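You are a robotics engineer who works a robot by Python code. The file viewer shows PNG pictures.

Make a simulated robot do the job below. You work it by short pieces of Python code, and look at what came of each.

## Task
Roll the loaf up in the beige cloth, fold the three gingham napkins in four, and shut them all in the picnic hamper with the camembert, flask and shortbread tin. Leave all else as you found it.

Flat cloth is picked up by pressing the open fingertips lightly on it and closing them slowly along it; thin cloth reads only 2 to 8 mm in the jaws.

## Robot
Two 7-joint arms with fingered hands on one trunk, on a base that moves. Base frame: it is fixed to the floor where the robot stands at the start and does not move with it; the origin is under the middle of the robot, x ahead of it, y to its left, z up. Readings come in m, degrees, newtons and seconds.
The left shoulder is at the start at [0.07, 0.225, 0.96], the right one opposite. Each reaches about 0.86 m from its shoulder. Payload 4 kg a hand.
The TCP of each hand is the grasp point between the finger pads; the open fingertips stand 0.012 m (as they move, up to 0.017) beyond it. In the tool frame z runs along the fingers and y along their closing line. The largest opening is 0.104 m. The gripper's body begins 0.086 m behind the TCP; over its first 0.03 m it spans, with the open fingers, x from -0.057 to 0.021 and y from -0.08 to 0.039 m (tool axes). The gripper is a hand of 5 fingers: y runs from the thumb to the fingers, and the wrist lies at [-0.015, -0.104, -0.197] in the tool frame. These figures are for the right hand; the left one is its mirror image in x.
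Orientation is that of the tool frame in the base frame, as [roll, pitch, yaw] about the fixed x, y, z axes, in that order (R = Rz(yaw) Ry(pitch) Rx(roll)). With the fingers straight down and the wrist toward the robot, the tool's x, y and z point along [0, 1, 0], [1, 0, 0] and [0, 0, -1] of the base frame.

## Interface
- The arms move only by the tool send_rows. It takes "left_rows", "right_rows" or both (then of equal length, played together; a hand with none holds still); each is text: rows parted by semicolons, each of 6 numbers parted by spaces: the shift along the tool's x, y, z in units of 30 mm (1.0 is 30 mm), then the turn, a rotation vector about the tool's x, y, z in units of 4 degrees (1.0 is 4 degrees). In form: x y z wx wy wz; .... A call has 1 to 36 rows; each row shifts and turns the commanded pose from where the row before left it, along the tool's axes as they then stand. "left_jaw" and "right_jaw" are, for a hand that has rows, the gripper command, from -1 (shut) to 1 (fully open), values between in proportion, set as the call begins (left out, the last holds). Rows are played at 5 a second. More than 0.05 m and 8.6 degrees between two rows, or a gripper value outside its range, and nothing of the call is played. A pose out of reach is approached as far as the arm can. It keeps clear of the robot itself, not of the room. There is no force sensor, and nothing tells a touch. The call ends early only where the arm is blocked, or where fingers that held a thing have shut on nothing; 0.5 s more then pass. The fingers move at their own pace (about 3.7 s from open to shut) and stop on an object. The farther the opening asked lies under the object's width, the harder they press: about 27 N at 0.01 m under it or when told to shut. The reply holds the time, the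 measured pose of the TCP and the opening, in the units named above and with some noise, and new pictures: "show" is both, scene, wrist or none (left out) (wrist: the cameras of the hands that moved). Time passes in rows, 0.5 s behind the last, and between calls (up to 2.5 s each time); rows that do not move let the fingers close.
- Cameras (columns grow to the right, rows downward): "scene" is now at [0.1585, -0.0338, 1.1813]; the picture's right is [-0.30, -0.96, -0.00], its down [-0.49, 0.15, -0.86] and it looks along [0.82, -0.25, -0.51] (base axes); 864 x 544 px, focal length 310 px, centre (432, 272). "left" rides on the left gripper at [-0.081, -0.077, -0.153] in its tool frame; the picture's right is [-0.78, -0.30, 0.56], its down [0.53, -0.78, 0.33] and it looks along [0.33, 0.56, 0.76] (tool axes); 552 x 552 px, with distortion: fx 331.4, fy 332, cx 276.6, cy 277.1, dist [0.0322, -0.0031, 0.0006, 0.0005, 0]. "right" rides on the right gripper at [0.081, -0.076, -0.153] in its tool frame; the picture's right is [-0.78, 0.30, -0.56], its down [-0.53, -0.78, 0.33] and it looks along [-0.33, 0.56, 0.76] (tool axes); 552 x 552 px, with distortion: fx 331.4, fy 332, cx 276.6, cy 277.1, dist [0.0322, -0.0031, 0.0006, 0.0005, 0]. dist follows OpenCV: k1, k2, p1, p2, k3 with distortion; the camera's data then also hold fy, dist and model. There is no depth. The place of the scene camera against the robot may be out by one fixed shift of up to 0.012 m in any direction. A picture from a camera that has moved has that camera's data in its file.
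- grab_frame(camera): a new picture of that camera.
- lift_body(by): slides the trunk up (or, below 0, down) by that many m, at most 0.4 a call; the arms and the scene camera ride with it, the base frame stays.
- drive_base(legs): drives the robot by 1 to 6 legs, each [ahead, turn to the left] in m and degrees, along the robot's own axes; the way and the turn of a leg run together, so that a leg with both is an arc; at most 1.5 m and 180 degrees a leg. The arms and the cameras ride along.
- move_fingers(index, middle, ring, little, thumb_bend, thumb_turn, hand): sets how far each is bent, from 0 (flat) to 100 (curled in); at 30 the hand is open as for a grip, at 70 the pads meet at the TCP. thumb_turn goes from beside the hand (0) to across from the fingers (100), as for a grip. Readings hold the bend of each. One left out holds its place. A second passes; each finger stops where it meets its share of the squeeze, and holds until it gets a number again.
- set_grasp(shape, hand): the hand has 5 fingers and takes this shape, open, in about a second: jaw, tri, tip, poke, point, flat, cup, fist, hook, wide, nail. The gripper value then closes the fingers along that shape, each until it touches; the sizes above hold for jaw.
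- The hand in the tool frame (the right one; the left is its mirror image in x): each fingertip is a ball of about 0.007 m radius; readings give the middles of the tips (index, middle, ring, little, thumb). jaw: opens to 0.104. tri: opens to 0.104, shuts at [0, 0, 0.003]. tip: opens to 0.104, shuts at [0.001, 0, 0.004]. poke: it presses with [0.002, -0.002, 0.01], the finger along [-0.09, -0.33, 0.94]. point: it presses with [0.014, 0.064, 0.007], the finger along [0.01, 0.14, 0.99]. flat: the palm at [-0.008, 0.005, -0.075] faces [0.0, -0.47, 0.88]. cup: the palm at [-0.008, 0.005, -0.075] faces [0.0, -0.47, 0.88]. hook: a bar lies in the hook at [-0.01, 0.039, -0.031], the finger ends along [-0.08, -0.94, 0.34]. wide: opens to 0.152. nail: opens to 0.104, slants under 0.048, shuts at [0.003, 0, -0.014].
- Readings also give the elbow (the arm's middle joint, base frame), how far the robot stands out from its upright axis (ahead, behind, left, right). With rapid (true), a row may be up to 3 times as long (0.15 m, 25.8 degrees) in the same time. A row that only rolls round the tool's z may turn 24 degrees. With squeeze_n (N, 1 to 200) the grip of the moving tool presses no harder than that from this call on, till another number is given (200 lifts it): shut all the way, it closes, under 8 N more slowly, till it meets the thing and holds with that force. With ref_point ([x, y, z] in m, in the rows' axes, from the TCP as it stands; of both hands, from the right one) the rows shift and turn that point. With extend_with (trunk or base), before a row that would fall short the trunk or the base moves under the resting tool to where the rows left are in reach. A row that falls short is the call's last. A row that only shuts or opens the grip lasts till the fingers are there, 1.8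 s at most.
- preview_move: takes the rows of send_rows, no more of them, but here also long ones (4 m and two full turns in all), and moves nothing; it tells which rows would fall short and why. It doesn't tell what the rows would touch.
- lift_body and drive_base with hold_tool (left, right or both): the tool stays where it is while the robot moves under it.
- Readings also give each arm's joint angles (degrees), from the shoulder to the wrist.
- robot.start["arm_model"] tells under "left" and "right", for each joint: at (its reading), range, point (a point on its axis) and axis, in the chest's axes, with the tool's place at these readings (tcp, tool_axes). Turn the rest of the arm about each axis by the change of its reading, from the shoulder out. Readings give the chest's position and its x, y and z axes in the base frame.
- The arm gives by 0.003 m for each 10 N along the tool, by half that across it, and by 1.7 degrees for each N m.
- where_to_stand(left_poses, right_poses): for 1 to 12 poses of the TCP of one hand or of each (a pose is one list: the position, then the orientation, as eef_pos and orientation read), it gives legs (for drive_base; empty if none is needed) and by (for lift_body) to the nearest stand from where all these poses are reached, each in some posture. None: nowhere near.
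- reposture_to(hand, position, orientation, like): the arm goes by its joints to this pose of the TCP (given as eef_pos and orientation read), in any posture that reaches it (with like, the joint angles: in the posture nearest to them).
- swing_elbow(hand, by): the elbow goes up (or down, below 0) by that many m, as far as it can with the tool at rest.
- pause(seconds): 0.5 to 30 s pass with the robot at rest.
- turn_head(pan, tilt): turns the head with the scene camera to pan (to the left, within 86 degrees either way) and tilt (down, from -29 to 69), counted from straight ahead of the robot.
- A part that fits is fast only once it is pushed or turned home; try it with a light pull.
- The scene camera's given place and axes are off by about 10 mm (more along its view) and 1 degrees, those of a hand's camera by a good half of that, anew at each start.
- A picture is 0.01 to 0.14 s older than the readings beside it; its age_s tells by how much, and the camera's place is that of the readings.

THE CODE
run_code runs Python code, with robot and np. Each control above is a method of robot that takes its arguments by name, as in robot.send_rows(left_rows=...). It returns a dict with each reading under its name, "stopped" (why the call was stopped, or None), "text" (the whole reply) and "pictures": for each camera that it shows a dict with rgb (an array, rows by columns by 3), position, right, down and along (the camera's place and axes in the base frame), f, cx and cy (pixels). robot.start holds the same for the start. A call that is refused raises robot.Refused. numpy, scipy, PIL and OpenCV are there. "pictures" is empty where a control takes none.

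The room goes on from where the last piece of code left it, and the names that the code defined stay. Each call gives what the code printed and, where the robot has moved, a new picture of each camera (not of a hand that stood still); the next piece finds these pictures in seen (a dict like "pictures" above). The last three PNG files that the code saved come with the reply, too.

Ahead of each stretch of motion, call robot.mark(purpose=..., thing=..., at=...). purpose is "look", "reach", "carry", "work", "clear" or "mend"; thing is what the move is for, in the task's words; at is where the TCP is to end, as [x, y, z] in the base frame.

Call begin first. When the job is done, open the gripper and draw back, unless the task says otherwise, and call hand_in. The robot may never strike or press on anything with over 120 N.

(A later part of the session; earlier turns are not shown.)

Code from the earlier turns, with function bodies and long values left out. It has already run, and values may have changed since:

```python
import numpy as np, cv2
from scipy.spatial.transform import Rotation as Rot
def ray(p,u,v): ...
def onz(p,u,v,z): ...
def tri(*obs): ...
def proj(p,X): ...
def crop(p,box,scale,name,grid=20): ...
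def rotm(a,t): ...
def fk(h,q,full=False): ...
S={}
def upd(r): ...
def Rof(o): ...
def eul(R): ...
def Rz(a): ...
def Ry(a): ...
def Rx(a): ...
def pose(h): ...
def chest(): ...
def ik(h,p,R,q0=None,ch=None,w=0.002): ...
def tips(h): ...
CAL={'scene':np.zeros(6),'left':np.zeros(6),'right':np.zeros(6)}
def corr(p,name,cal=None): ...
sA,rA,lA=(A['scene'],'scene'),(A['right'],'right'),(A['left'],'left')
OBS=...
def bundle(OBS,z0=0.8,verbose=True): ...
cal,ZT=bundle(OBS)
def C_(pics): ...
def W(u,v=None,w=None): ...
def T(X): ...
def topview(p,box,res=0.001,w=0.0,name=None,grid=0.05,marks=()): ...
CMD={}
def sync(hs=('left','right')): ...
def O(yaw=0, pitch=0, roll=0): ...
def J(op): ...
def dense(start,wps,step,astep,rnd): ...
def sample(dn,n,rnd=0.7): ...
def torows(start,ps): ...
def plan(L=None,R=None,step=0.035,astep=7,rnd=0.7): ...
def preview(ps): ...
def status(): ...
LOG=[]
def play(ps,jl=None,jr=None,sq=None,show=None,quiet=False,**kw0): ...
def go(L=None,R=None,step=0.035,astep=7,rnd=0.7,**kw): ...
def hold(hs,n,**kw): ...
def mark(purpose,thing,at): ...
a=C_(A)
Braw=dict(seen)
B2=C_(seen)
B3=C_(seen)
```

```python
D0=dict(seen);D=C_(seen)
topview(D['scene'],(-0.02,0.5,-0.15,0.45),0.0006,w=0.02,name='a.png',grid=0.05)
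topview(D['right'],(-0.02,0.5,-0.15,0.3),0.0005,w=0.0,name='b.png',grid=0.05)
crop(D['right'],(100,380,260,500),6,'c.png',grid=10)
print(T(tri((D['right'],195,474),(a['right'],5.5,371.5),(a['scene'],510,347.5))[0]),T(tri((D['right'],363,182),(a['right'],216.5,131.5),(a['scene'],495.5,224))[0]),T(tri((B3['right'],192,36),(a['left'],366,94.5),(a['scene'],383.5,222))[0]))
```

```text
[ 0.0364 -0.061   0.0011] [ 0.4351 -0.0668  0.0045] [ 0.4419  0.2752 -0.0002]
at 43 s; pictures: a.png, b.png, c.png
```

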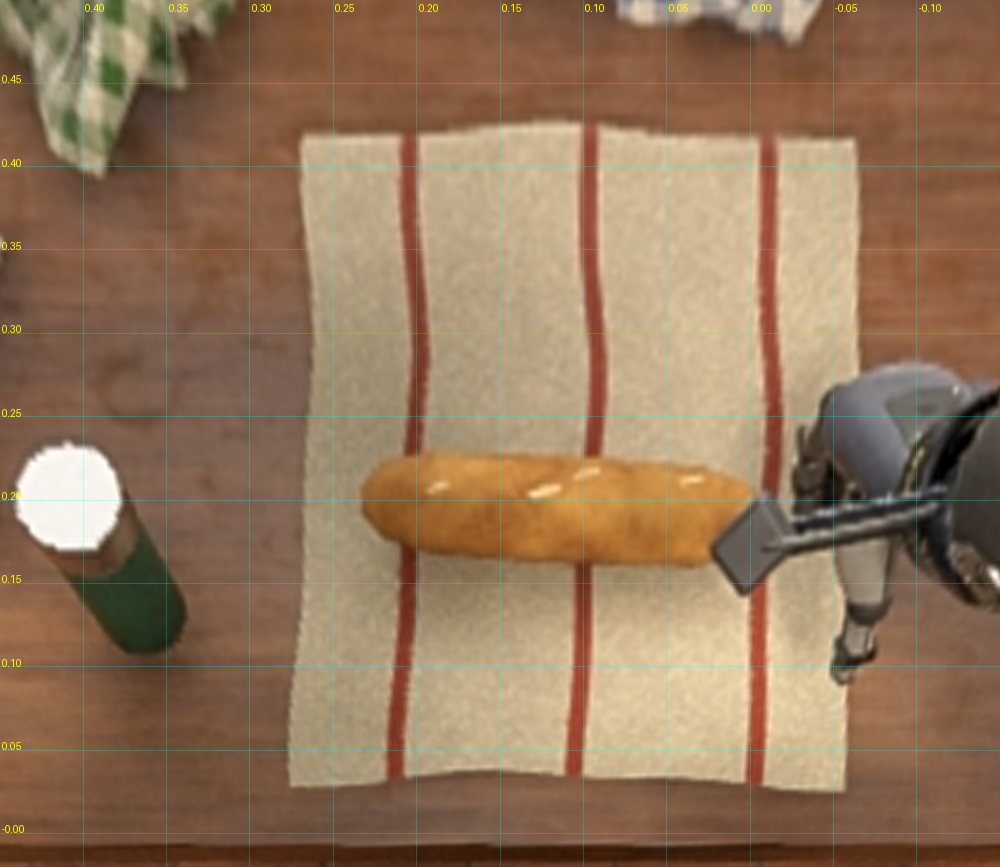

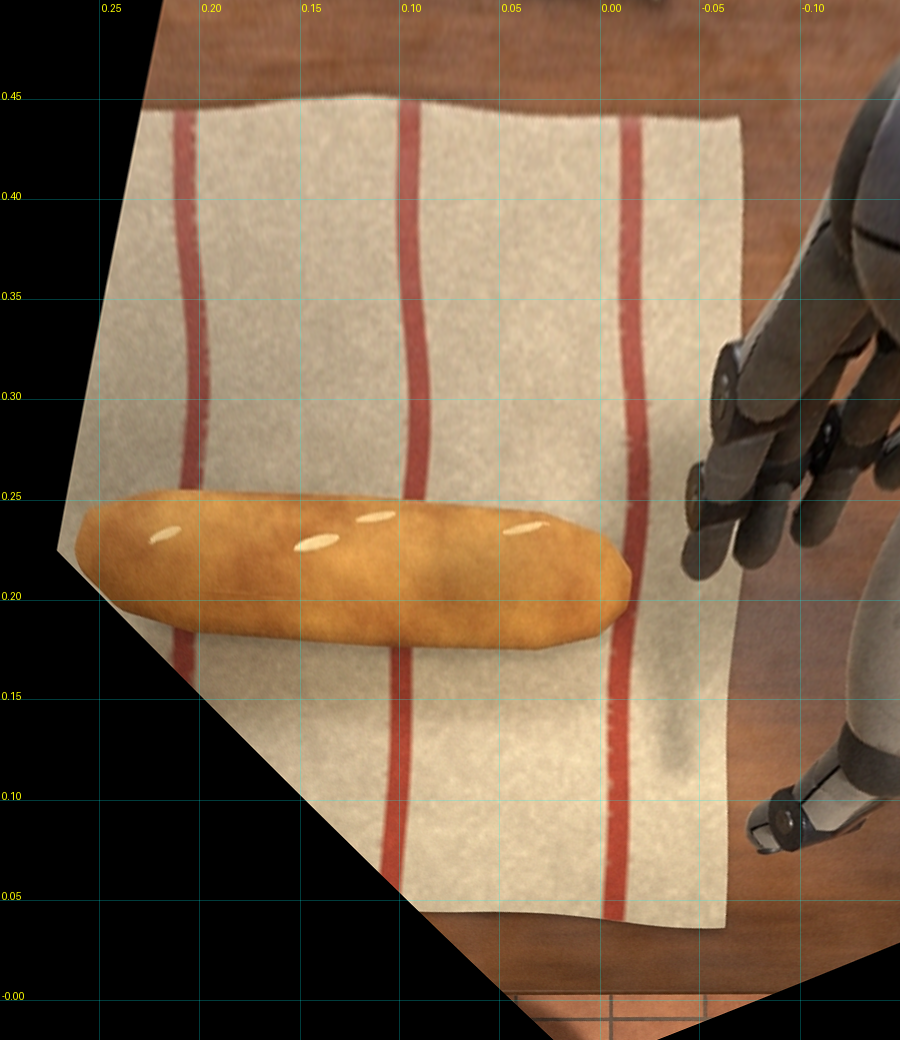

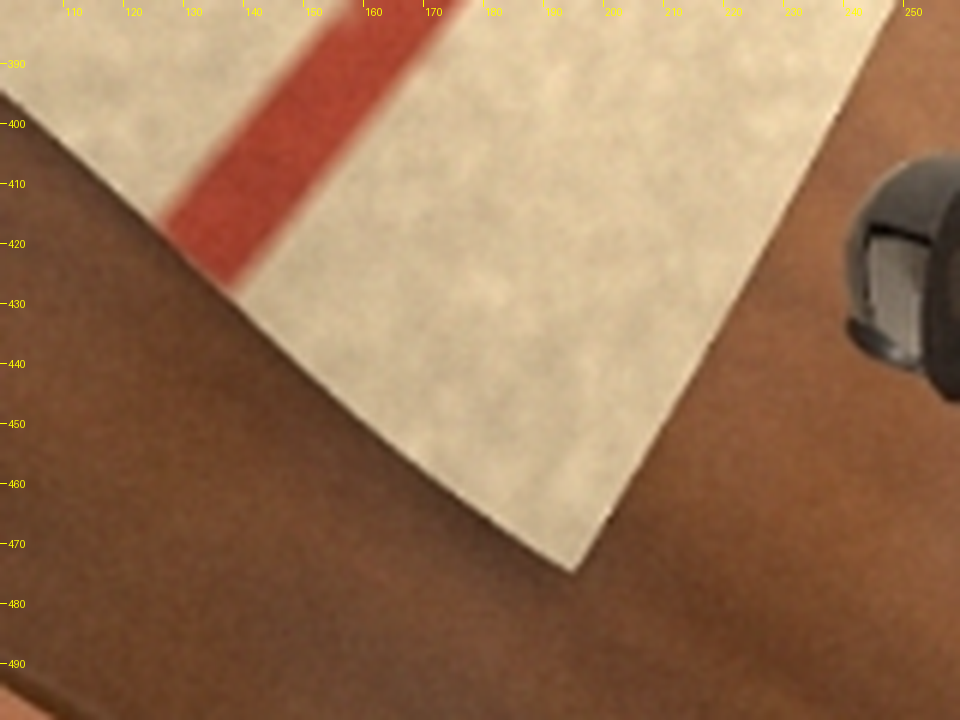

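```python
mark('reach','beige cloth, near edge',W(0.072,-0.026,0.01))
go(L=[(W(0.072,0.29,0.15),O(0,2)),(W(0.073,0.247,0.06),O(0,2)),(W(0.073,0.247,0.03),O(0,2),0.015)],
   R=[(W(0.072,-0.027,0.07),O(0,2)),(W(0.072,-0.027,0.03),O(0,2))],jl=0.04,jr=0.04,sq=200)
hold(['left','right'],1)
for h in('left','right'): print(T(tips(h)),S[h+'_fingertips'])
```

```text
left T [0.0732 0.2467 0.0292] err [ 0.0002 -0.0003 -0.0008] ang 0.3 open 0.0403 q [12.5, 30.3, -44.1, 115.4, 1.4, -75.3, 49.8]
right T [ 0.0728 -0.0265  0.0306] err [0.0008 0.0005 0.0006] ang 0.1 open 0.04 q [8.1, 29.2, -39.9, 117.6, -1.4, -77.0, 49.9]
t 45.5 chest [-0.3829  0.1009  0.4618] stopped None
left T [0.0732 0.2467 0.0294] err [ 0.0002 -0.0003 -0.0006] ang 0.3 open 0.0403 q [12.5, 30.3, -44.1, 115.4, 1.4, -75.3, 49.9]
right T [ 0.0728 -0.0264  0.0308] err [0.0008 0.0006 0.0008] ang 0.1 open 0.04 q [8.1, 29.2, -39.9, 117.7, -1.4, -77.0, 49.9]
t 45.8 chest [-0.3829  0.101   0.4618] stopped None
[[0.1004 0.241  0.0268]
 [0.1002 0.2578 0.0262]
 [0.101  0.2737 0.0311]
 [0.1023 0.2902 0.0436]
 [0.0453 0.2471 0.0249]] [[-0.0058, 0.0271, 0.0035], [0.011, 0.027, 0.0042], [0.0269, 0.028, -0.0006], [0.0435, 0.0298, -0.013], [0.0005, -0.028, 0.0034]]
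[[ 0.1001 -0.0204  0.0283]
 [ 0.0997 -0.0373  0.0279]
 [ 0.101  -0.0539  0.0303]
 [ 0.1022 -0.0685  0.0438]
 [ 0.045  -0.0268  0.0262]] [[0.0061, 0.0271, 0.0034], [-0.0108, 0.0268, 0.0038], [-0.0274, 0.0282, 0.0014], [-0.042, 0.0299, -0.0121], [-0.0004, -0.028, 0.0036]]
at 46 s; pictures: scene, right, left
```

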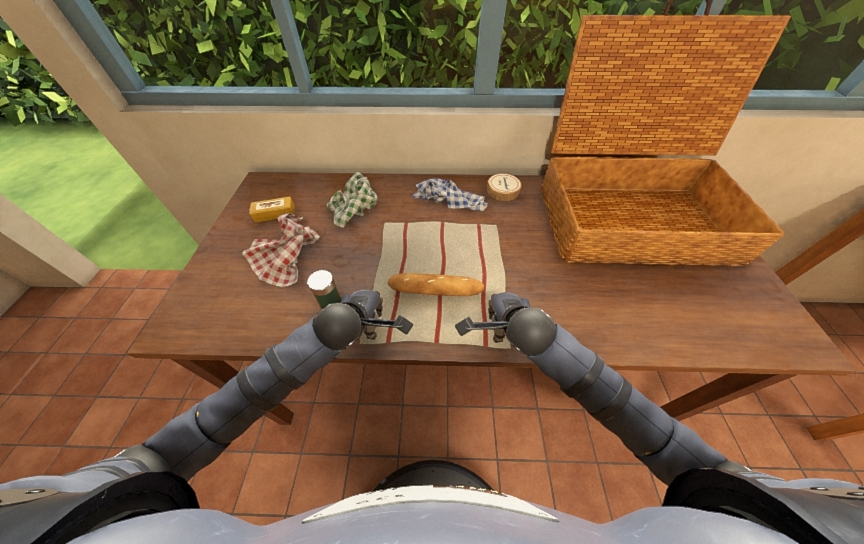

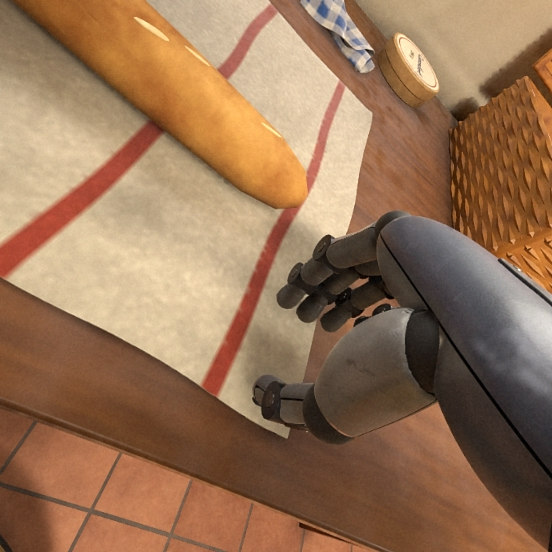

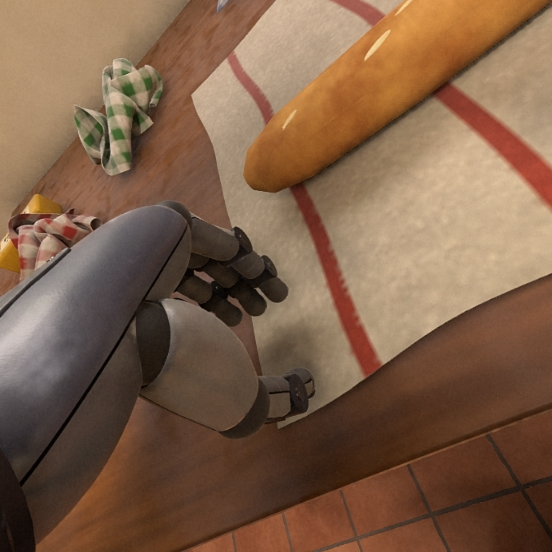

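```python
E0=dict(seen)
def refine(p,u,v,w=4):
    g=cv2.cvtColor(p['rgb'],cv2.COLOR_RGB2GRAY).astype(np.float32)
    c=cv2.cornerSubPix(g,np.array([[[u,v]]],np.float32),(w,w),(-1,-1),(3,50,0.01))[0,0];return float(c[0]),float(c[1])
rD,rE,lE,rB,sE=(D0['right'],'right'),(E0['right'],'right'),(E0['left'],'left'),(Braw['right'],'right'),(E0['scene'],'scene')
print(refine(rD[0],195,474),refine(rD[0],363,182),refine(rE[0],287,438),refine(rE[0],372,113),refine(lE[0],278,428),refine(lE[0],191,95))
crop(E0['right'],(180,330,340,460),5,'a.png',grid=10);crop(E0['left'],(250,320,410,450),5,'b.png',grid=10)
```

```text
(194.7311553955078, 474.9779052734375) (363.0157165527344, 182.63165283203125) (286.57928466796875, 438.4634094238281) (372.1710510253906, 112.60054779052734) (277.71588134765625, 428.57696533203125) (190.5810546875, 94.55488586425781)
at 46 s; pictures: a.png, b.png
```

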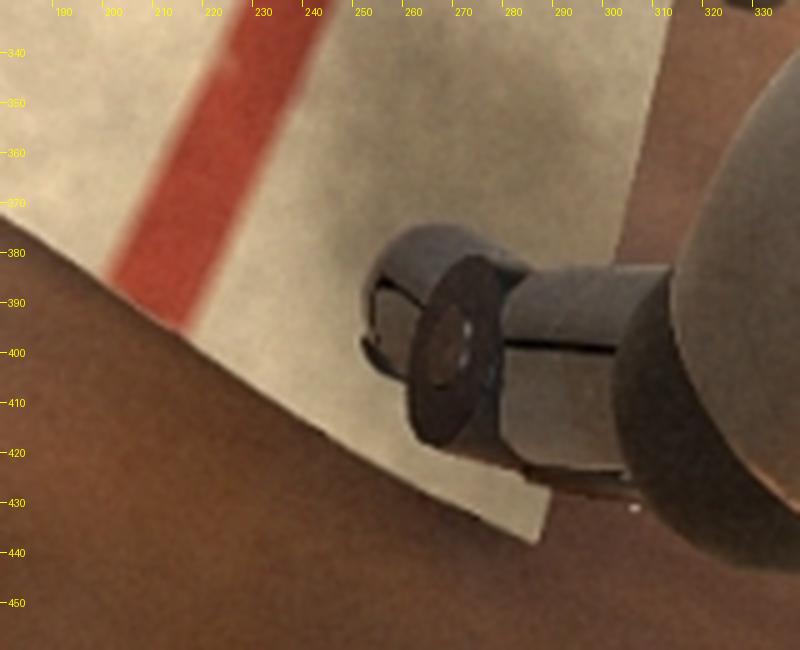

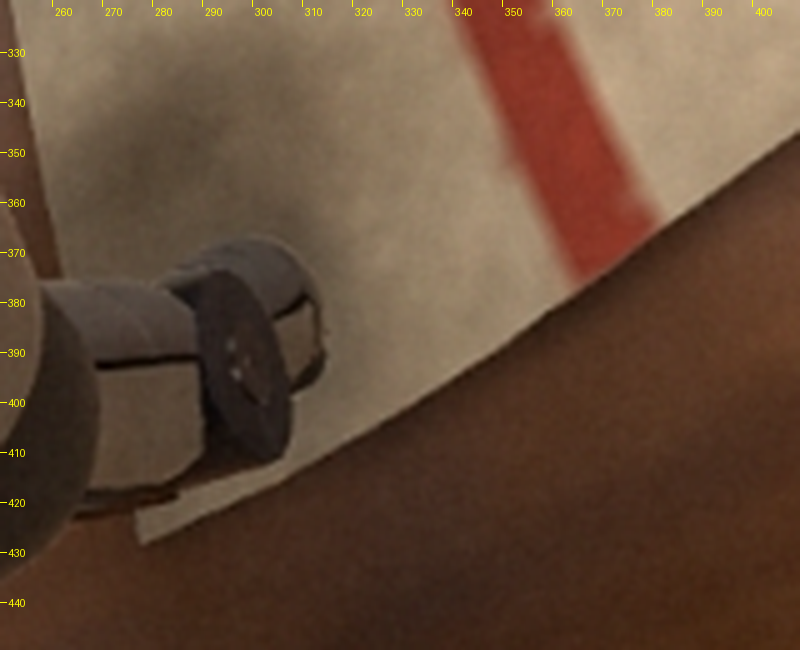

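```python
OBS[0][1].extend([(rD,363,182.6),(rE,372.2,112.6)])
OBS[1][1].extend([(rD,194.7,475),(rE,287.3,438.4)])
OBS[2][1].extend([(lE,190.6,94.6)])
OBS[6][1].extend([(lE,277.5,428.7)])
OBS.append(('t',[(rD,131.5,423),(rE,208.5,391.5),(sA,484.8,345.5)],1))
OBS.append(('t',[(lE,374,371.5),(sA,387.8,341.7)],1))
OBS+= [(tips('right')[4],[(rE,265.5,388.5)],1.5),(tips('left')[4],[(lE,300,381)],1.5),(tips('right')[0],[(rE,287.5,298)],1.5),(tips('left')[0],[(lE,277,291)],1.5)]
cal,z=bundle(OBS);print(cal,z-ZT)
CAL.update(cal)
```

```text
[ 1.0161 -1.1188  0.8   ] [ 0.1  0.1  0.9  0.5 -0.2 -0.4 -0.4 -0.1 -0.7 -0.2]
[ 0.6148 -1.1503  0.8   ] [ 0.2 -0.   0.1  0.3  0.6 -0.1  0.9 -0.3  0.3  0.  -0.5 -0.4]
[ 0.9849 -0.7765  0.8   ] [ 0.   0.2 -0.1 -0.2  0.3  0.3 -0.7 -0.1 -0.  -0.1  0.6  0.3]
[ 1.011  -1.0648  0.8   ] [-0.2  0.4  0.2 -0.1]
[ 1.0084 -0.9558  0.8   ] [ 0.7  0.3 -0.  -0.3]
[ 0.9929 -0.8423  0.8   ] [ 0.1  0.1 -0.  -0. ]
[ 0.5834 -0.8083  0.8   ] [-0.2  0.4 -0.2  0.2  0.1 -0.1]
[ 0.496  -0.2959  0.8   ] [-1.8  1.  -0.1  0.5  1.8 -0.7 -0.4 -0.7 -1.  -5.1 -0.8 -1.5]
[ 1.1882 -0.2258  0.8   ] [-1.1  0.4  0.1 -0.1 -0.9 -1.7  0.2 -0.7]
[ 1.1839 -1.1391  0.8297] [-0.5  0.7  0.3 -0.  -0.1 -0.2]
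[ 0.6819 -0.7092  0.8957] [ 0.6  0.4 -0.3  0.   0.2 -0.3]
[ 0.6915 -1.4434  0.8454] [ 0.1 -0.  -0.  -0. ]
[ 0.7068 -1.4669  0.8435] [ 0. -0. -0. -0.]
[ 0.7121 -1.5257  0.8435] [-0.2  0.2  0.1 -0. ]
[ 1.2246 -1.2688  0.9246] [-0.8 -0.6  0.1  0.3  0.4 -0. ]
[ 1.2733 -1.7689  0.9238] [-0.5 -0.4  0.2  0.5 -0.2  0. ]
[ 0.8905 -1.3102  0.8   ] [-0.2  0.   0.2 -0.3  1.4 -0.1]
[ 0.5425 -0.6793  1.0179] [ 0.7 -0.2]
[ 0.6181 -1.2732  1.0174] [-0.7  0.2]
[ 0.6592 -0.6691  1.0166] [-0.9  1.6]
[ 0.7344 -1.2526  1.0168] [0.7 1.2]
[ 0.6592 -0.6691  1.0166] [ 0.7 -2. ]
[ 0.7344 -1.2526  1.0168] [0.2 0.9]
[ 0.5425 -0.6793  1.0179] [-2.5 -6.3]
[ 0.6181 -1.2732  1.0174] [ 1.4 -1.4]
[ 0.6132 -1.0947  0.8   ] [ 0.   0.2 -0.2 -0.2  0.6 -0.1]
[ 0.5942 -0.8737  0.8   ] [-0.1 -0.1  0.1  0.6]
[ 0.6211 -1.1146  0.8239] [1.  3.2]
[ 0.5956 -0.8419  0.8227] [0.1 3.1]
[ 0.6753 -1.103   0.8261] [-0.4 -0.8]
[ 0.651  -0.8428  0.8246] [ 0.  -0.8]
z 0.8000409885321074 +- 0.0013803129795919174
{'scene': array([ 0.0027,  0.0127, -0.0262,  0.0017, -0.0004,  0.0087]), 'left': array([-0.0028,  0.0005,  0.0058, -0.0172,  0.0039,  0.0052]), 'right': array([-0.0043,  0.0003,  0.0035,  0.0003, -0.0008,  0.0001])} 0.002299543661798298
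at 46 s; pictures: none, as the robot has not moved
```

```python
ZT=0.800
def rep(h):
    p,R=pose(h);t=np.array(S[h+'_fingertips'])
    print(h,'cmd w %.4f'%T(CMD[h][0])[2],'meas',T(p),'tips w',(T(tips(h))[:,2]).round(4),'tips y',t[:,1],'open',S[h+'_opening'],'ang %.1f'%np.degrees(Rot.from_matrix(R.T@CMD[h][1]).magnitude()))
go(L=[(W(0.0725,0.247,0.014),O(0,0.5))],R=[(W(0.071,-0.027,0.0135),O(0,0.5))],step=0.008,quiet=True)
rep('left');rep('right')
go(L=[(W(0.0725,0.247,0.0105),O(0,0.5))],R=[(W(0.071,-0.027,0.010),O(0,0.5))],step=0.008,rnd=0,quiet=True)
rep('left');rep('right')
```

```text
left cmd w 0.0140 meas [0.0722 0.2466 0.0141] tips w [0.0109 0.0102 0.0151 0.0275 0.0104] tips y [ 0.0271  0.027   0.028   0.0298 -0.028 ] open 0.0403 ang 0.3
right cmd w 0.0135 meas [ 0.0717 -0.0267  0.0139] tips w [0.0108 0.0104 0.0128 0.0264 0.01  ] tips y [ 0.0271  0.0268  0.0282  0.0299 -0.028 ] open 0.04 ang 0.2
left cmd w 0.0105 meas [0.0727 0.2467 0.0124] tips w [0.0093 0.0086 0.0134 0.0259 0.0086] tips y [ 0.0271  0.027   0.028   0.0298 -0.028 ] open 0.0406 ang 0.4
right cmd w 0.0100 meas [ 0.0718 -0.0265  0.0127] tips w [0.0096 0.0092 0.0116 0.0251 0.0088] tips y [ 0.0271  0.0268  0.0282  0.0299 -0.028 ] open 0.0403 ang 0.2
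at 48 s; pictures: scene, right, left
```

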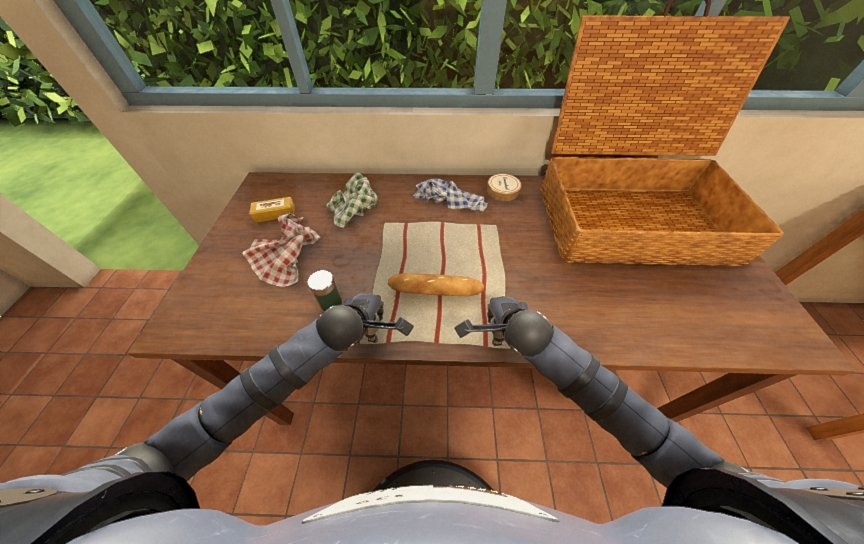

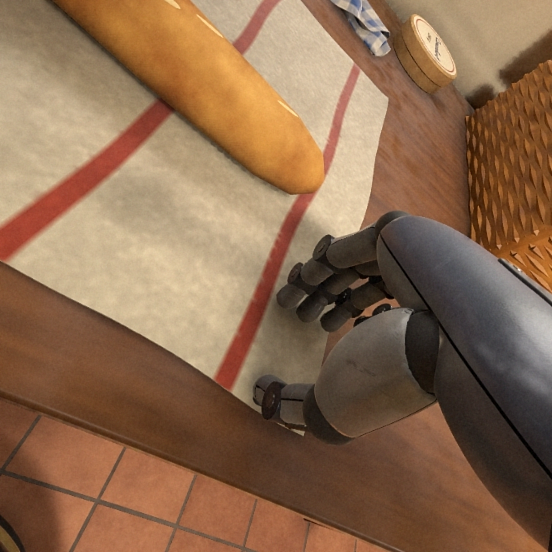

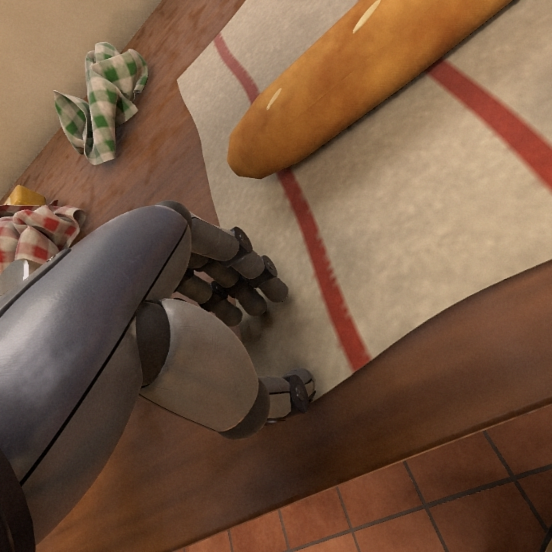

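```python
mark('work','beige cloth, pinch the near edge',W(0.086,-0.027,0.011))
n=7
ps={'left':[(W(0.0725+0.014*min(1,(i+1)/6),0.247,0.0112),O(0,0.5)) for i in range(n)],'right':[(W(0.071+0.014*min(1,(i+1)/6),-0.027,0.0112),O(0,0.5)) for i in range(n)]}
play(ps,jl=0,jr=0,sq=20)
rep('left');rep('right')
```

```text
left T [0.0858 0.246  0.0134] err [-0.0007 -0.001   0.0022] ang 0.2 open 0.0 q [14.8, 29.3, -44.8, 110.6, 3.7, -73.4, 49.4]
right T [ 0.0849 -0.0268  0.0136] err [-0.0001  0.0002  0.0024] ang 0.2 open 0.0 q [9.6, 28.1, -39.7, 113.0, 0.2, -75.0, 48.9]
t 49.6 chest [-0.384   0.1008  0.4598] stopped None
left cmd w 0.0112 meas [0.0858 0.246  0.0134] tips w [0.0092 0.0094 0.0121 0.0257 0.0097] tips y [ 0.0034  0.0022 -0.0005  0.0027 -0.0097] open 0.0 ang 0.2
right cmd w 0.0112 meas [ 0.0849 -0.0268  0.0136] tips w [0.01   0.009  0.0127 0.026  0.0099] tips y [ 0.0023 -0.0005 -0.0001  0.0013 -0.0076] open 0.0 ang 0.2
at 50 s; pictures: scene, right, left
```

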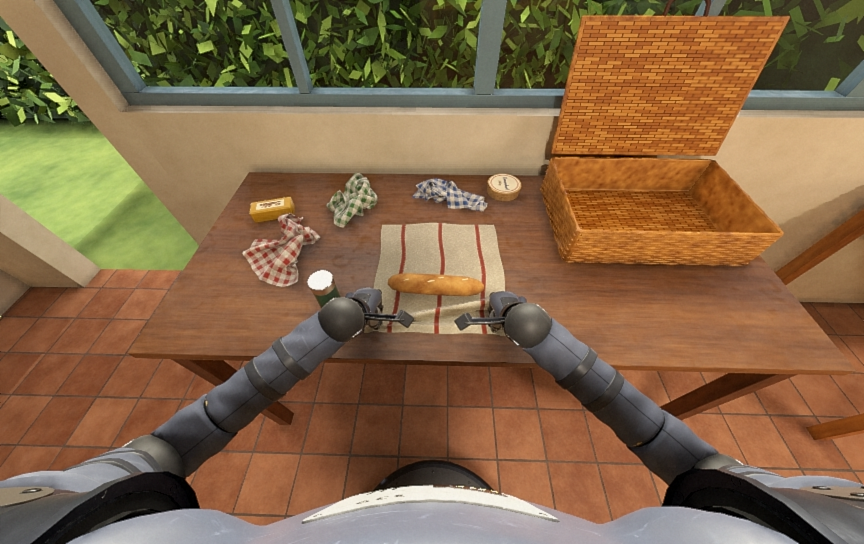

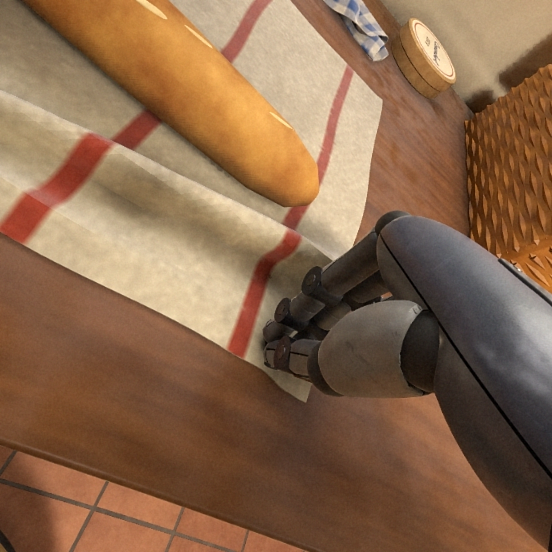

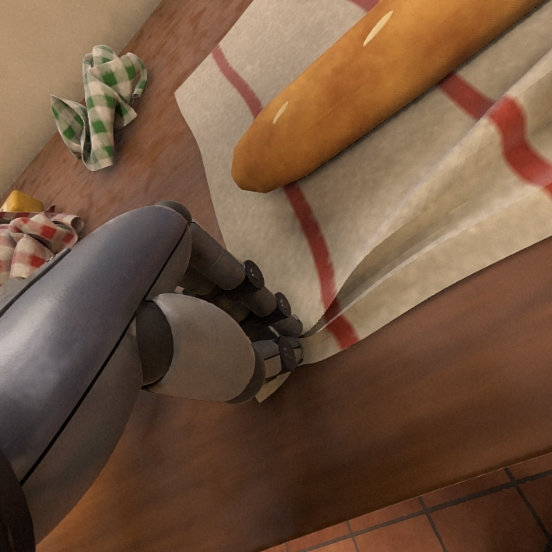

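```python
F=C_(seen)
crop(F['right'],(180,200,420,420),4.5,'a.png');crop(F['left'],(200,220,440,420),4.5,'b.png')
print(S['left_fingertips'],S['right_fingertips'],S['left_bend'],S['right_bend'])
print(LOG[-1])
```

```text
[[-0.0064, 0.0034, 0.0042], [0.0113, 0.0022, 0.004], [0.0266, -0.0005, 0.0012], [0.0419, 0.0027, -0.0124], [0.0001, -0.0097, 0.0036]] [[0.006, 0.0023, 0.0036], [-0.011, -0.0005, 0.0046], [-0.0273, -0.0001, 0.0009], [-0.0435, 0.0013, -0.0125], [0.0002, -0.0076, 0.0036]] [70.0, 71.0, 72.0, 72.0, 70.0, 100.0] [71.0, 71.0, 72.0, 72.0, 70.0, 100.0]
time: 49.6
left_eef_pos: [0.6361, -0.8392, 0.8134]
left_orientation: [179.5, 0.1, 95.6]
left_opening: 0.0
left_shape: jaw
left_bend: [70.0, 71.0, 72.0, 72.0, 70.0, 100.0]
left_fingertips: [[-0.0064, 0.0034, 0.0042], [0.0113, 0.0022, 0.004], [0.0266, -0.0005, 0.0012], [0.0419, 0.0027, -0.0124], [0.0001, -0.0097, 0.0036]]
left_joint angles: [14.8, 29.3, -44.8, 110.6, 3.7, -73.4, 49.4]
left_elbow: [0.292, -0.636, 0.979]
right_eef_pos: [0.6608, -1.1108, 0.8136]
right_orientation: [179.3, -0.1, 95.3]
right_opening: 0.0
right_shape: jaw
right_bend: [71.0, 71.0, 72.0, 72.0, 70.0, 100.0]
right_fingertips: [[0.006, 0.0023, 0.0036], [-0.011, -0.0005, 0.0046], [-0.0273, -0.0001, 0.0009], [-0.0435, 0.0013, -0.0125], [0.0002, -0.0076, 0.0036]]
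right_joint angles: [9.6, 28.1, -39.7, 113.0, 0.2, -75.0, 48.9]
right_elbow: [0.364, -1.376, 0.969]
left joints allow a turn about the tool's z of: [230.0, -80.0]
right joints allow a turn about the tool's z of: [80.0, -240.0]
trunk travel left (down, up): [-0.755, 0.185]
robot x, y, heading: [0.1833, -1.0272, 7.5]
stands out: [0.52, 0.27, 0.45, 0.45]
chest position: [0.182, -1.0279, 1.2598]
chest axes: [[0.9918, 0.1281, 0.0009], [-0.1281, 0.9918, 0.0001], [-0.0008, -0.0002, 1.0]]
head pan, tilt: [0.1, 52.0]
at 50 s; pictures: a.png, b.png
```

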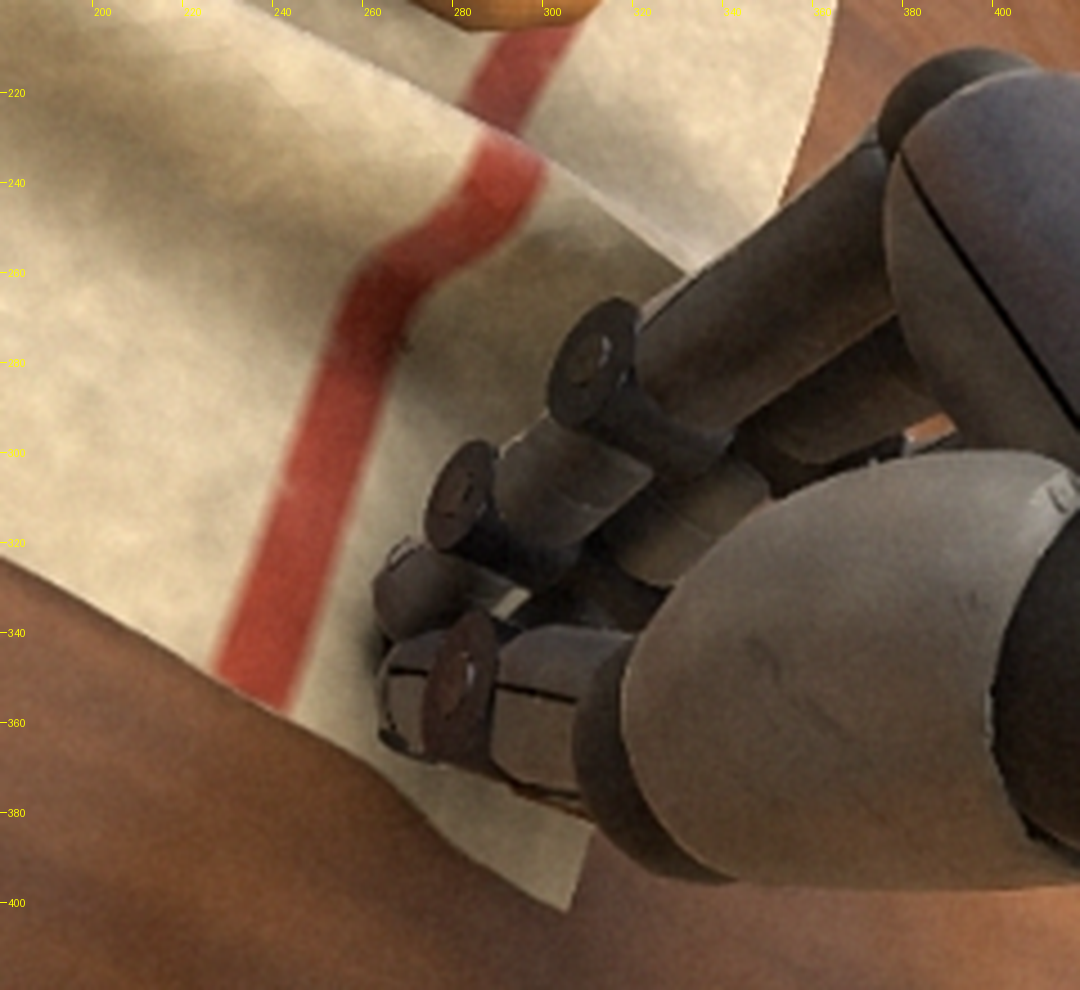

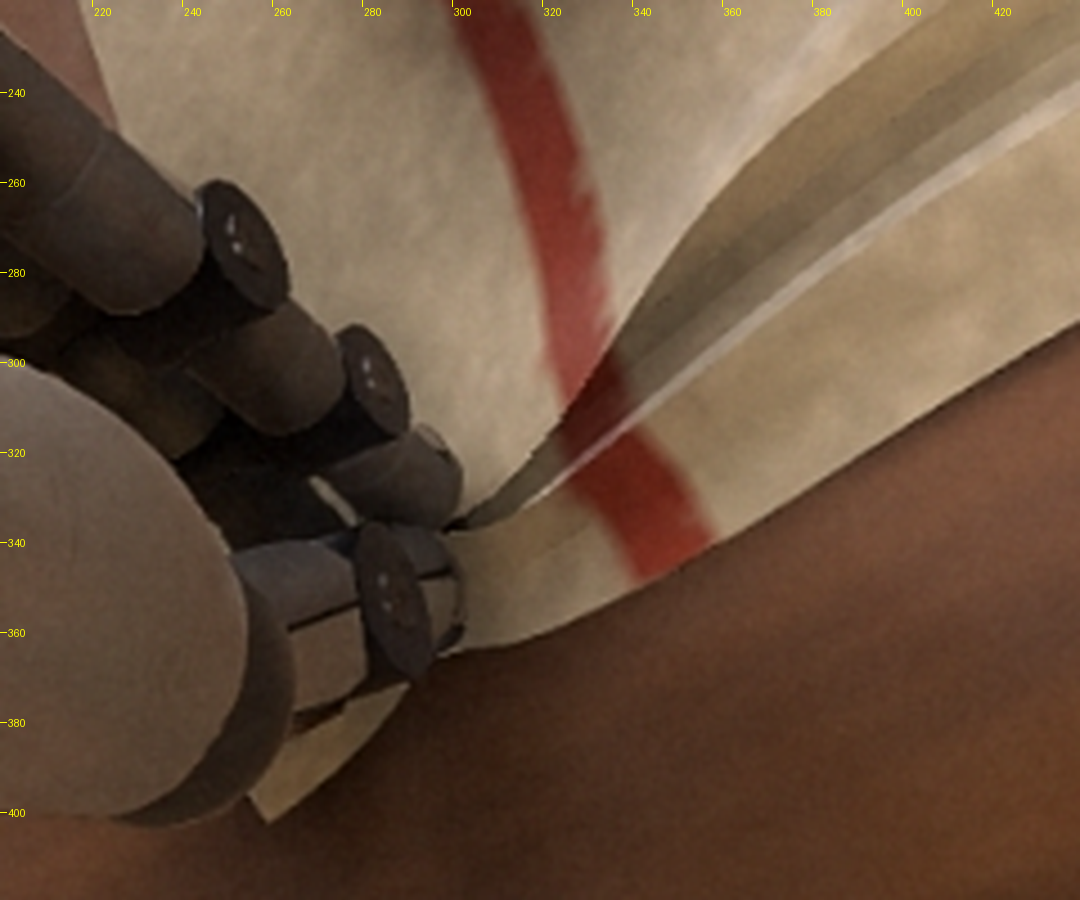

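```python
mark('mend','beige cloth, right corner',W(0.10,-0.027,0.04))
go(L=[(W(0.0865,0.247,0.035),O(0,0.5))],R=[(W(0.085,-0.027,0.035),O(0,0.5))],step=0.01)
rep('left');rep('right')
```

```text
left T [0.086  0.2469 0.0348] err [-0.0005 -0.0001 -0.0002] ang 0.3 open 0.0 q [15.8, 29.7, -43.8, 113.8, 5.3, -77.2, 48.5]
right T [ 0.0859 -0.0266  0.0357] err [0.0009 0.0004 0.0007] ang 0.2 open 0.0 q [10.7, 28.2, -38.9, 116.1, 1.7, -78.8, 47.9]
t 51.4 chest [-0.3828  0.1009  0.4597] stopped None
left cmd w 0.0350 meas [0.086  0.2469 0.0348] tips w [0.0295 0.0319 0.0336 0.0476 0.0326] tips y [ 0.0044  0.      0.0039  0.0048 -0.0012] open 0.0 ang 0.3
right cmd w 0.0350 meas [ 0.0859 -0.0266  0.0357] tips w [0.0309 0.0314 0.0346 0.0483 0.033 ] tips y [ 0.0053  0.0014  0.0043  0.0055 -0.0044] open 0.0 ang 0.2
at 51 s; pictures: scene, right, left
```

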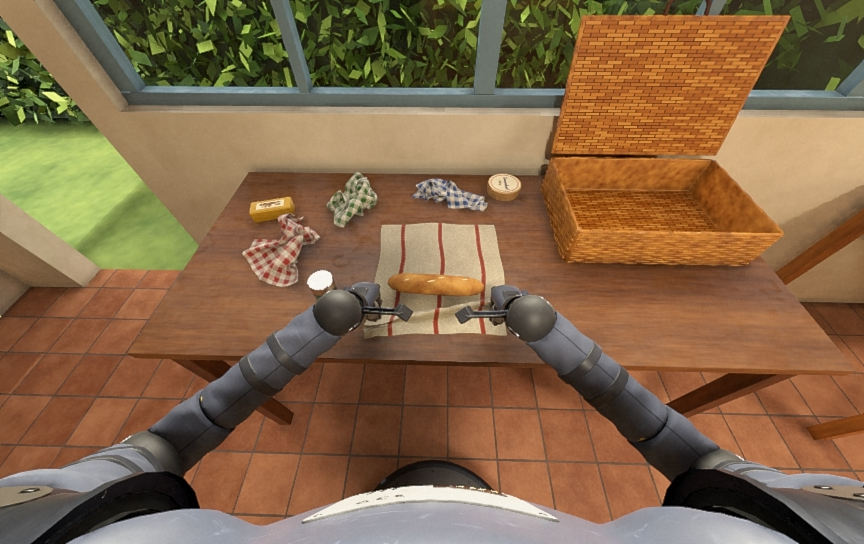

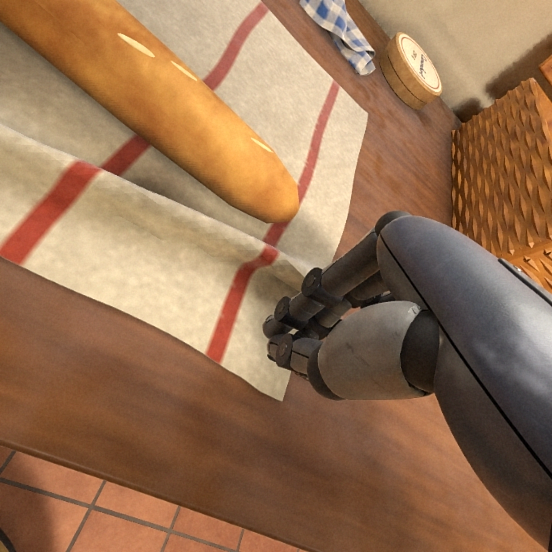

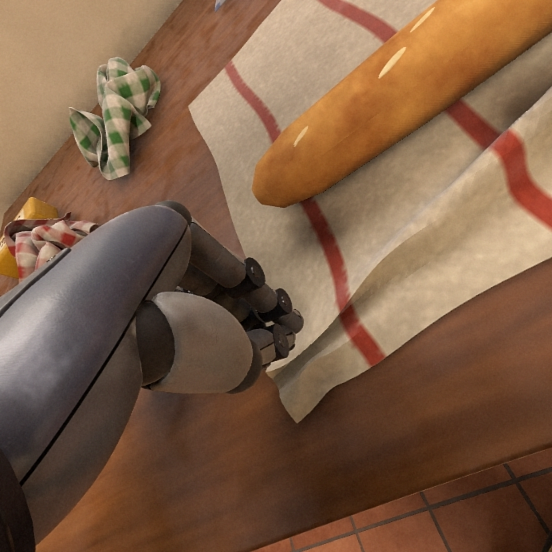

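```python
F=C_(seen)
topview(F['right'],(0,0.3,-0.12,0.2),0.0004,w=0.002,name='a.png',grid=0.02)
topview(F['left'],(0,0.3,0.02,0.34),0.0004,w=0.002,name='b.png',grid=0.02)
print(T(tri((F['right'],87,165),(F['left'],507,135))[0]),tri((F['right'],87,165),(F['left'],507,135))[1])
crop(F['scene'],(340,200,540,360),5,'c.png')
```

```text
[0.1195 0.1043 0.0226] [0.0004, 0.0004]
at 51 s; pictures: a.png, b.png, c.png
```

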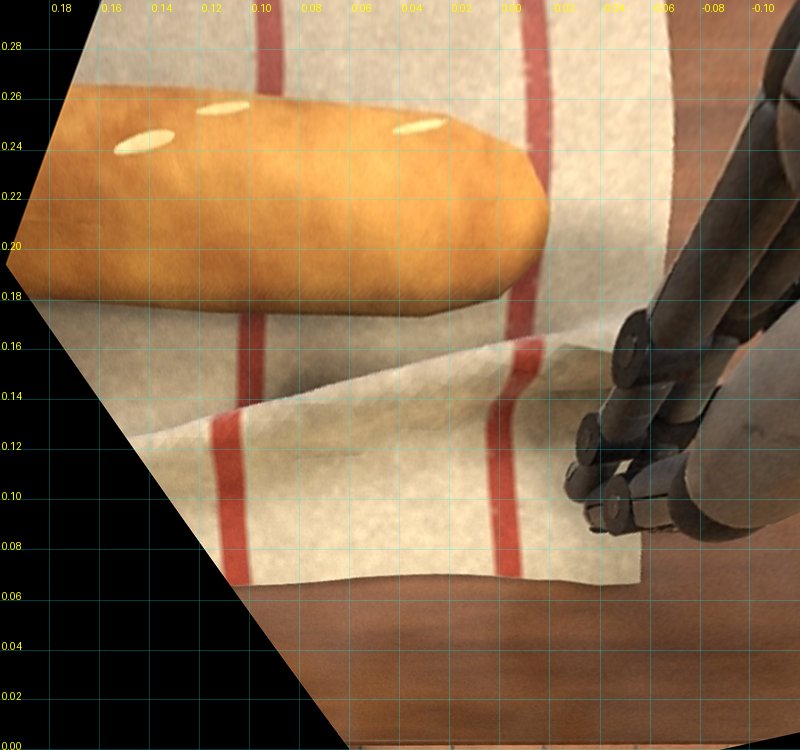

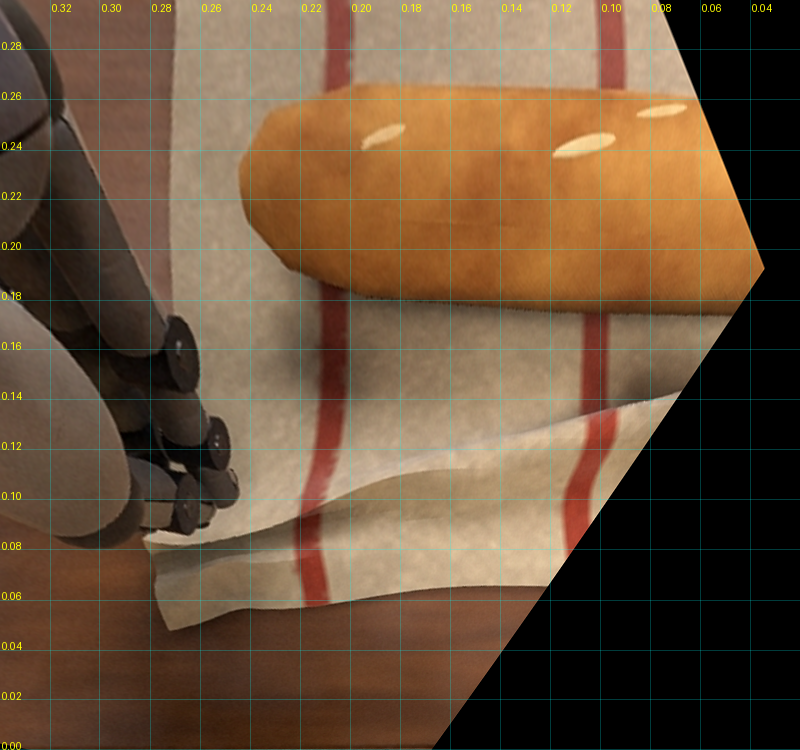

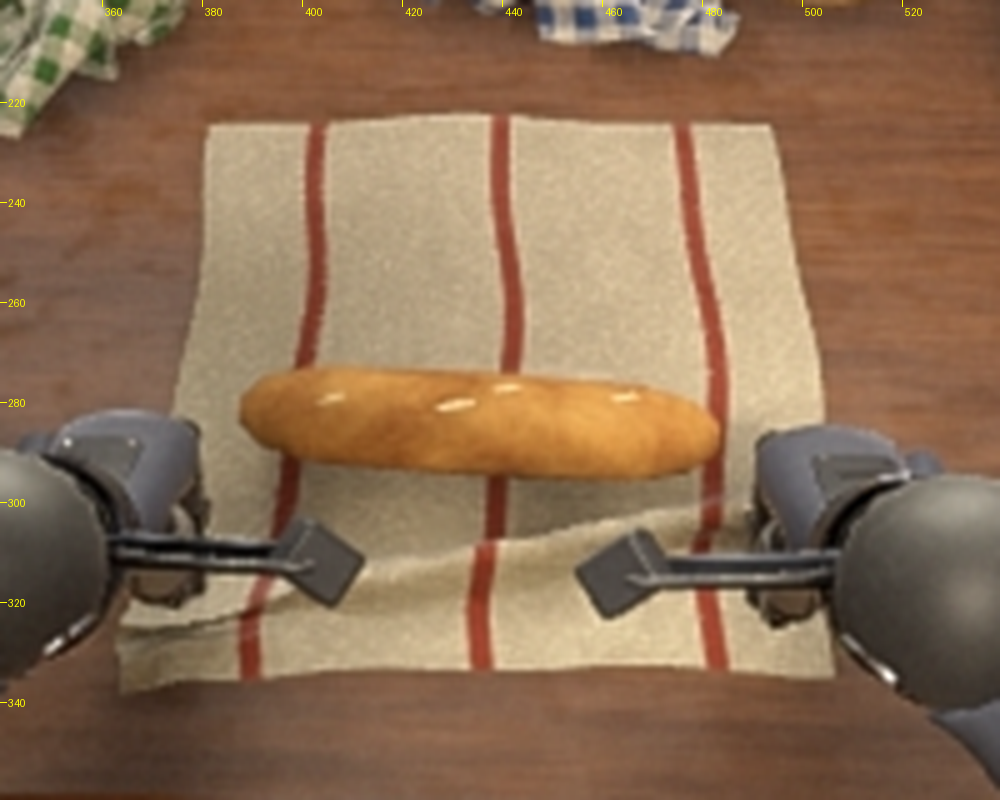

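```python
for t in LOG[-6:]:
    print([l for l in t.split('\n') if 'orientation' in l or 'eef_pos' in l])
print(eul(O(0,0.5)))
for yw in (60,75,90):
    print(yw,ik('right',W(0.075,-0.006,0.012),O(yw,0)),ik('left',W(0.07,0.226,0.012),O(-yw,0)))
    print(yw,ik('right',W(0.27,0.02,0.04),O(yw,0)),ik('left',W(0.27,0.2,0.04),O(-yw,0)))
```

```text
['left_eef_pos: [0.6234, -0.8397, 0.8269]', 'left_orientation: [178.0, -0.2, 95.6]', 'right_eef_pos: [0.6488, -1.1117, 0.8283]', 'right_orientation: [178.0, -0.1, 95.3]']
['left_eef_pos: [0.6234, -0.8397, 0.8271]', 'left_orientation: [177.9, -0.2, 95.6]', 'right_eef_pos: [0.6488, -1.1116, 0.8285]', 'right_orientation: [178.0, -0.1, 95.3]']
['left_eef_pos: [0.6225, -0.8398, 0.8141]', 'left_orientation: [179.3, -0.1, 95.6]', 'right_eef_pos: [0.6477, -1.112, 0.8139]', 'right_orientation: [179.3, 0.0, 95.3]']
['left_eef_pos: [0.6229, -0.8397, 0.8124]', 'left_orientation: [179.2, -0.1, 95.6]', 'right_eef_pos: [0.6478, -1.1118, 0.8127]', 'right_orientation: [179.3, -0.1, 95.4]']
['left_eef_pos: [0.6361, -0.8392, 0.8134]', 'left_orientation: [179.5, 0.1, 95.6]', 'right_eef_pos: [0.6608, -1.1108, 0.8136]', 'right_orientation: [179.3, -0.1, 95.3]']
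['left_eef_pos: [0.6362, -0.8382, 0.8348]', 'left_orientation: [179.7, 0.0, 95.6]', 'right_eef_pos: [0.6618, -1.1105, 0.8357]', 'right_orientation: [179.3, 0.0, 95.3]']
[179.5, 0.0, 95.39999999999999]
60 (array([ 18.7,  37.6, -41.7, 104.5,  51.9, -57.5, -19.6]), 0.0, 0.0, array([ 0.406, -1.418,  1.009])) (array([ 22.7,  37.3, -46. , 102.6,  54.8, -56.8, -22. ]), 0.0, 0.0, array([ 0.316, -0.594,  1.015]))
60 (array([ 43.3,  10.7, -27.4,  56.8,  51.9, -66.8, -46.6]), 0.0, 0.0, array([ 0.523, -1.264,  1.035])) (array([ 46.8,   7.8, -30.1,  50.7,  54.1, -65.8, -50.3]), 0.0, 0.0, array([ 0.468, -0.729,  1.048]))
75 (array([ 18.3,  32.3, -34.6,  99.3,  60.9, -67.2, -42.5]), 0.0, 0.0, array([ 0.407, -1.394,  0.994])) (array([ 21.9,  32. , -38.7,  97.2,  63.3, -67. , -44.7]), 0.0, 0.0, array([ 0.323, -0.617,  1.   ]))
75 (array([ 48.2,   6.7, -21.7,  45.2,  54.2, -74.2, -67.5]), 0.0, 0.0, array([ 0.541, -1.24 ,  1.055])) (array([ 52.6,   3.1, -23.5,  36.8,  55.4, -72.9, -72.1]), 0.0, 0.0, array([ 0.493, -0.75 ,  1.074]))
90 (array([ 20.3,  27.4, -30.7,  93.4,  65.4, -78.1, -60.4]), 0.0, 0.0, array([ 0.418, -1.368,  0.987])) (array([ 23.7,  27.1, -34.9,  91.1,  67.5, -77.9, -62.3]), 0.0, 0.0, array([ 0.34 , -0.639,  0.993]))
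90 (array([ 56.9,   1.9, -15.3,  26.7,  51.3, -79.9, -88.8]), 0.0, 0.0, array([ 0.567, -1.211,  1.096])) (array([ 66.4,  -2.9, -17.7,   7.2,  54.2, -74.1, -97.7]), 0.0021, 0.6, array([ 0.533, -0.779,  1.146]))
at 51 s; pictures: none, as the robot has not moved
```

```python
mark('reach','beige cloth, near edge',W(0.08,-0.004,0.011))
ps=plan(L=[(W(0.068,0.226,0.04),O(-90,0))],R=[(W(0.082,-0.004,0.04),O(90,0))],astep=8)
print(preview(ps))
play(ps,jl=0.07,jr=0.07)
r=upd(robot.drive_base(legs=[[0.11,-2.0]],hold_tool='both'));print(r['text']);sync();status()
```

```text
every row is in reach
left fingertips at the last pose, as now bent (base frame): [[0.613, -0.866, 0.835], [0.631, -0.861, 0.837], [0.647, -0.862, 0.839], [0.662, -0.862, 0.852], [0.619, -0.858, 0.838]]
right fingertips at the last pose, as now bent (base frame): [[0.649, -1.084, 0.835], [0.667, -1.085, 0.837], [0.683, -1.081, 0.839], [0.698, -1.078, 0.852], [0.657, -1.092, 0.838]]
left T [0.0679 0.2263 0.0394] err [-0.0001  0.0003 -0.0006] ang 0.3 open 0.0699 q [40.4, 40.5, -60.6, 95.6, 82.9, -62.0, -53.6]
right T [ 0.0828 -0.0032  0.0408] err [0.0008 0.0008 0.0008] ang 0.3 open 0.0696 q [37.4, 40.4, -55.7, 95.5, 80.5, -63.5, -51.4]
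t 54.8 chest [-0.3827  0.101   0.4595] stopped None
time: 57.7
left_eef_pos: [0.6192, -0.8612, 0.8396]
left_orientation: [180.0, 0.2, 5.2]
left_opening: 0.0699
left_shape: jaw
left_bend: [43.0, 43.0, 43.0, 43.0, 44.0, 99.0]
left_fingertips: [[-0.0056, 0.0421, 0.0045], [0.0107, 0.0419, 0.004], [0.0281, 0.0423, 0.0016], [0.0424, 0.0433, -0.0124], [0.0001, -0.0424, 0.0025]]
left_joint angles: [28.7, 53.5, -61.6, 118.4, 73.1, -54.4, -40.9]
left_elbow: [0.426, -0.521, 1.08]
right_eef_pos: [0.6554, -1.0882, 0.8404]
right_orientation: [179.8, 0.1, -174.9]
right_opening: 0.0696
right_shape: jaw
right_bend: [44.0, 43.0, 43.0, 44.0, 43.0, 99.0]
right_fingertips: [[0.0061, 0.0417, 0.0039], [-0.0106, 0.0422, 0.0038], [-0.0268, 0.0425, 0.0005], [-0.0428, 0.044, -0.0128], [0.0001, -0.0426, 0.0027]]
right_joint angles: [27.3, 48.4, -57.7, 116.0, 71.0, -58.3, -40.4]
right_elbow: [0.519, -1.457, 1.059]
trunk travel left (down, up): [-0.755, 0.185]
robot x, y, heading: [0.2896, -1.0162, 5.1]
stands out: [0.42, 0.27, 0.56, 0.54]
chest position: [0.2918, -1.0156, 1.2595]
chest axes: [[0.9958, 0.0918, 0.0002], [-0.0918, 0.9958, 0.0], [-0.0002, -0.0001, 1.0]]
head pan, tilt: [0.1, 52.0]
left T [0.0669 0.2257 0.0396] err [0. 0. 0.] ang 0.0 open 0.0699 q [28.7, 53.5, -61.6, 118.4, 73.1, -54.4, -40.9]
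right T [ 0.0816 -0.0037  0.0404] err [0. 0. 0.] ang 0.0 open 0.0696 q [27.3, 48.4, -57.7, 116.0, 71.0, -58.3, -40.4]
t 57.7 chest [-0.2735  0.1027  0.4595] stopped None
at 58 s; pictures: scene, right, left
```

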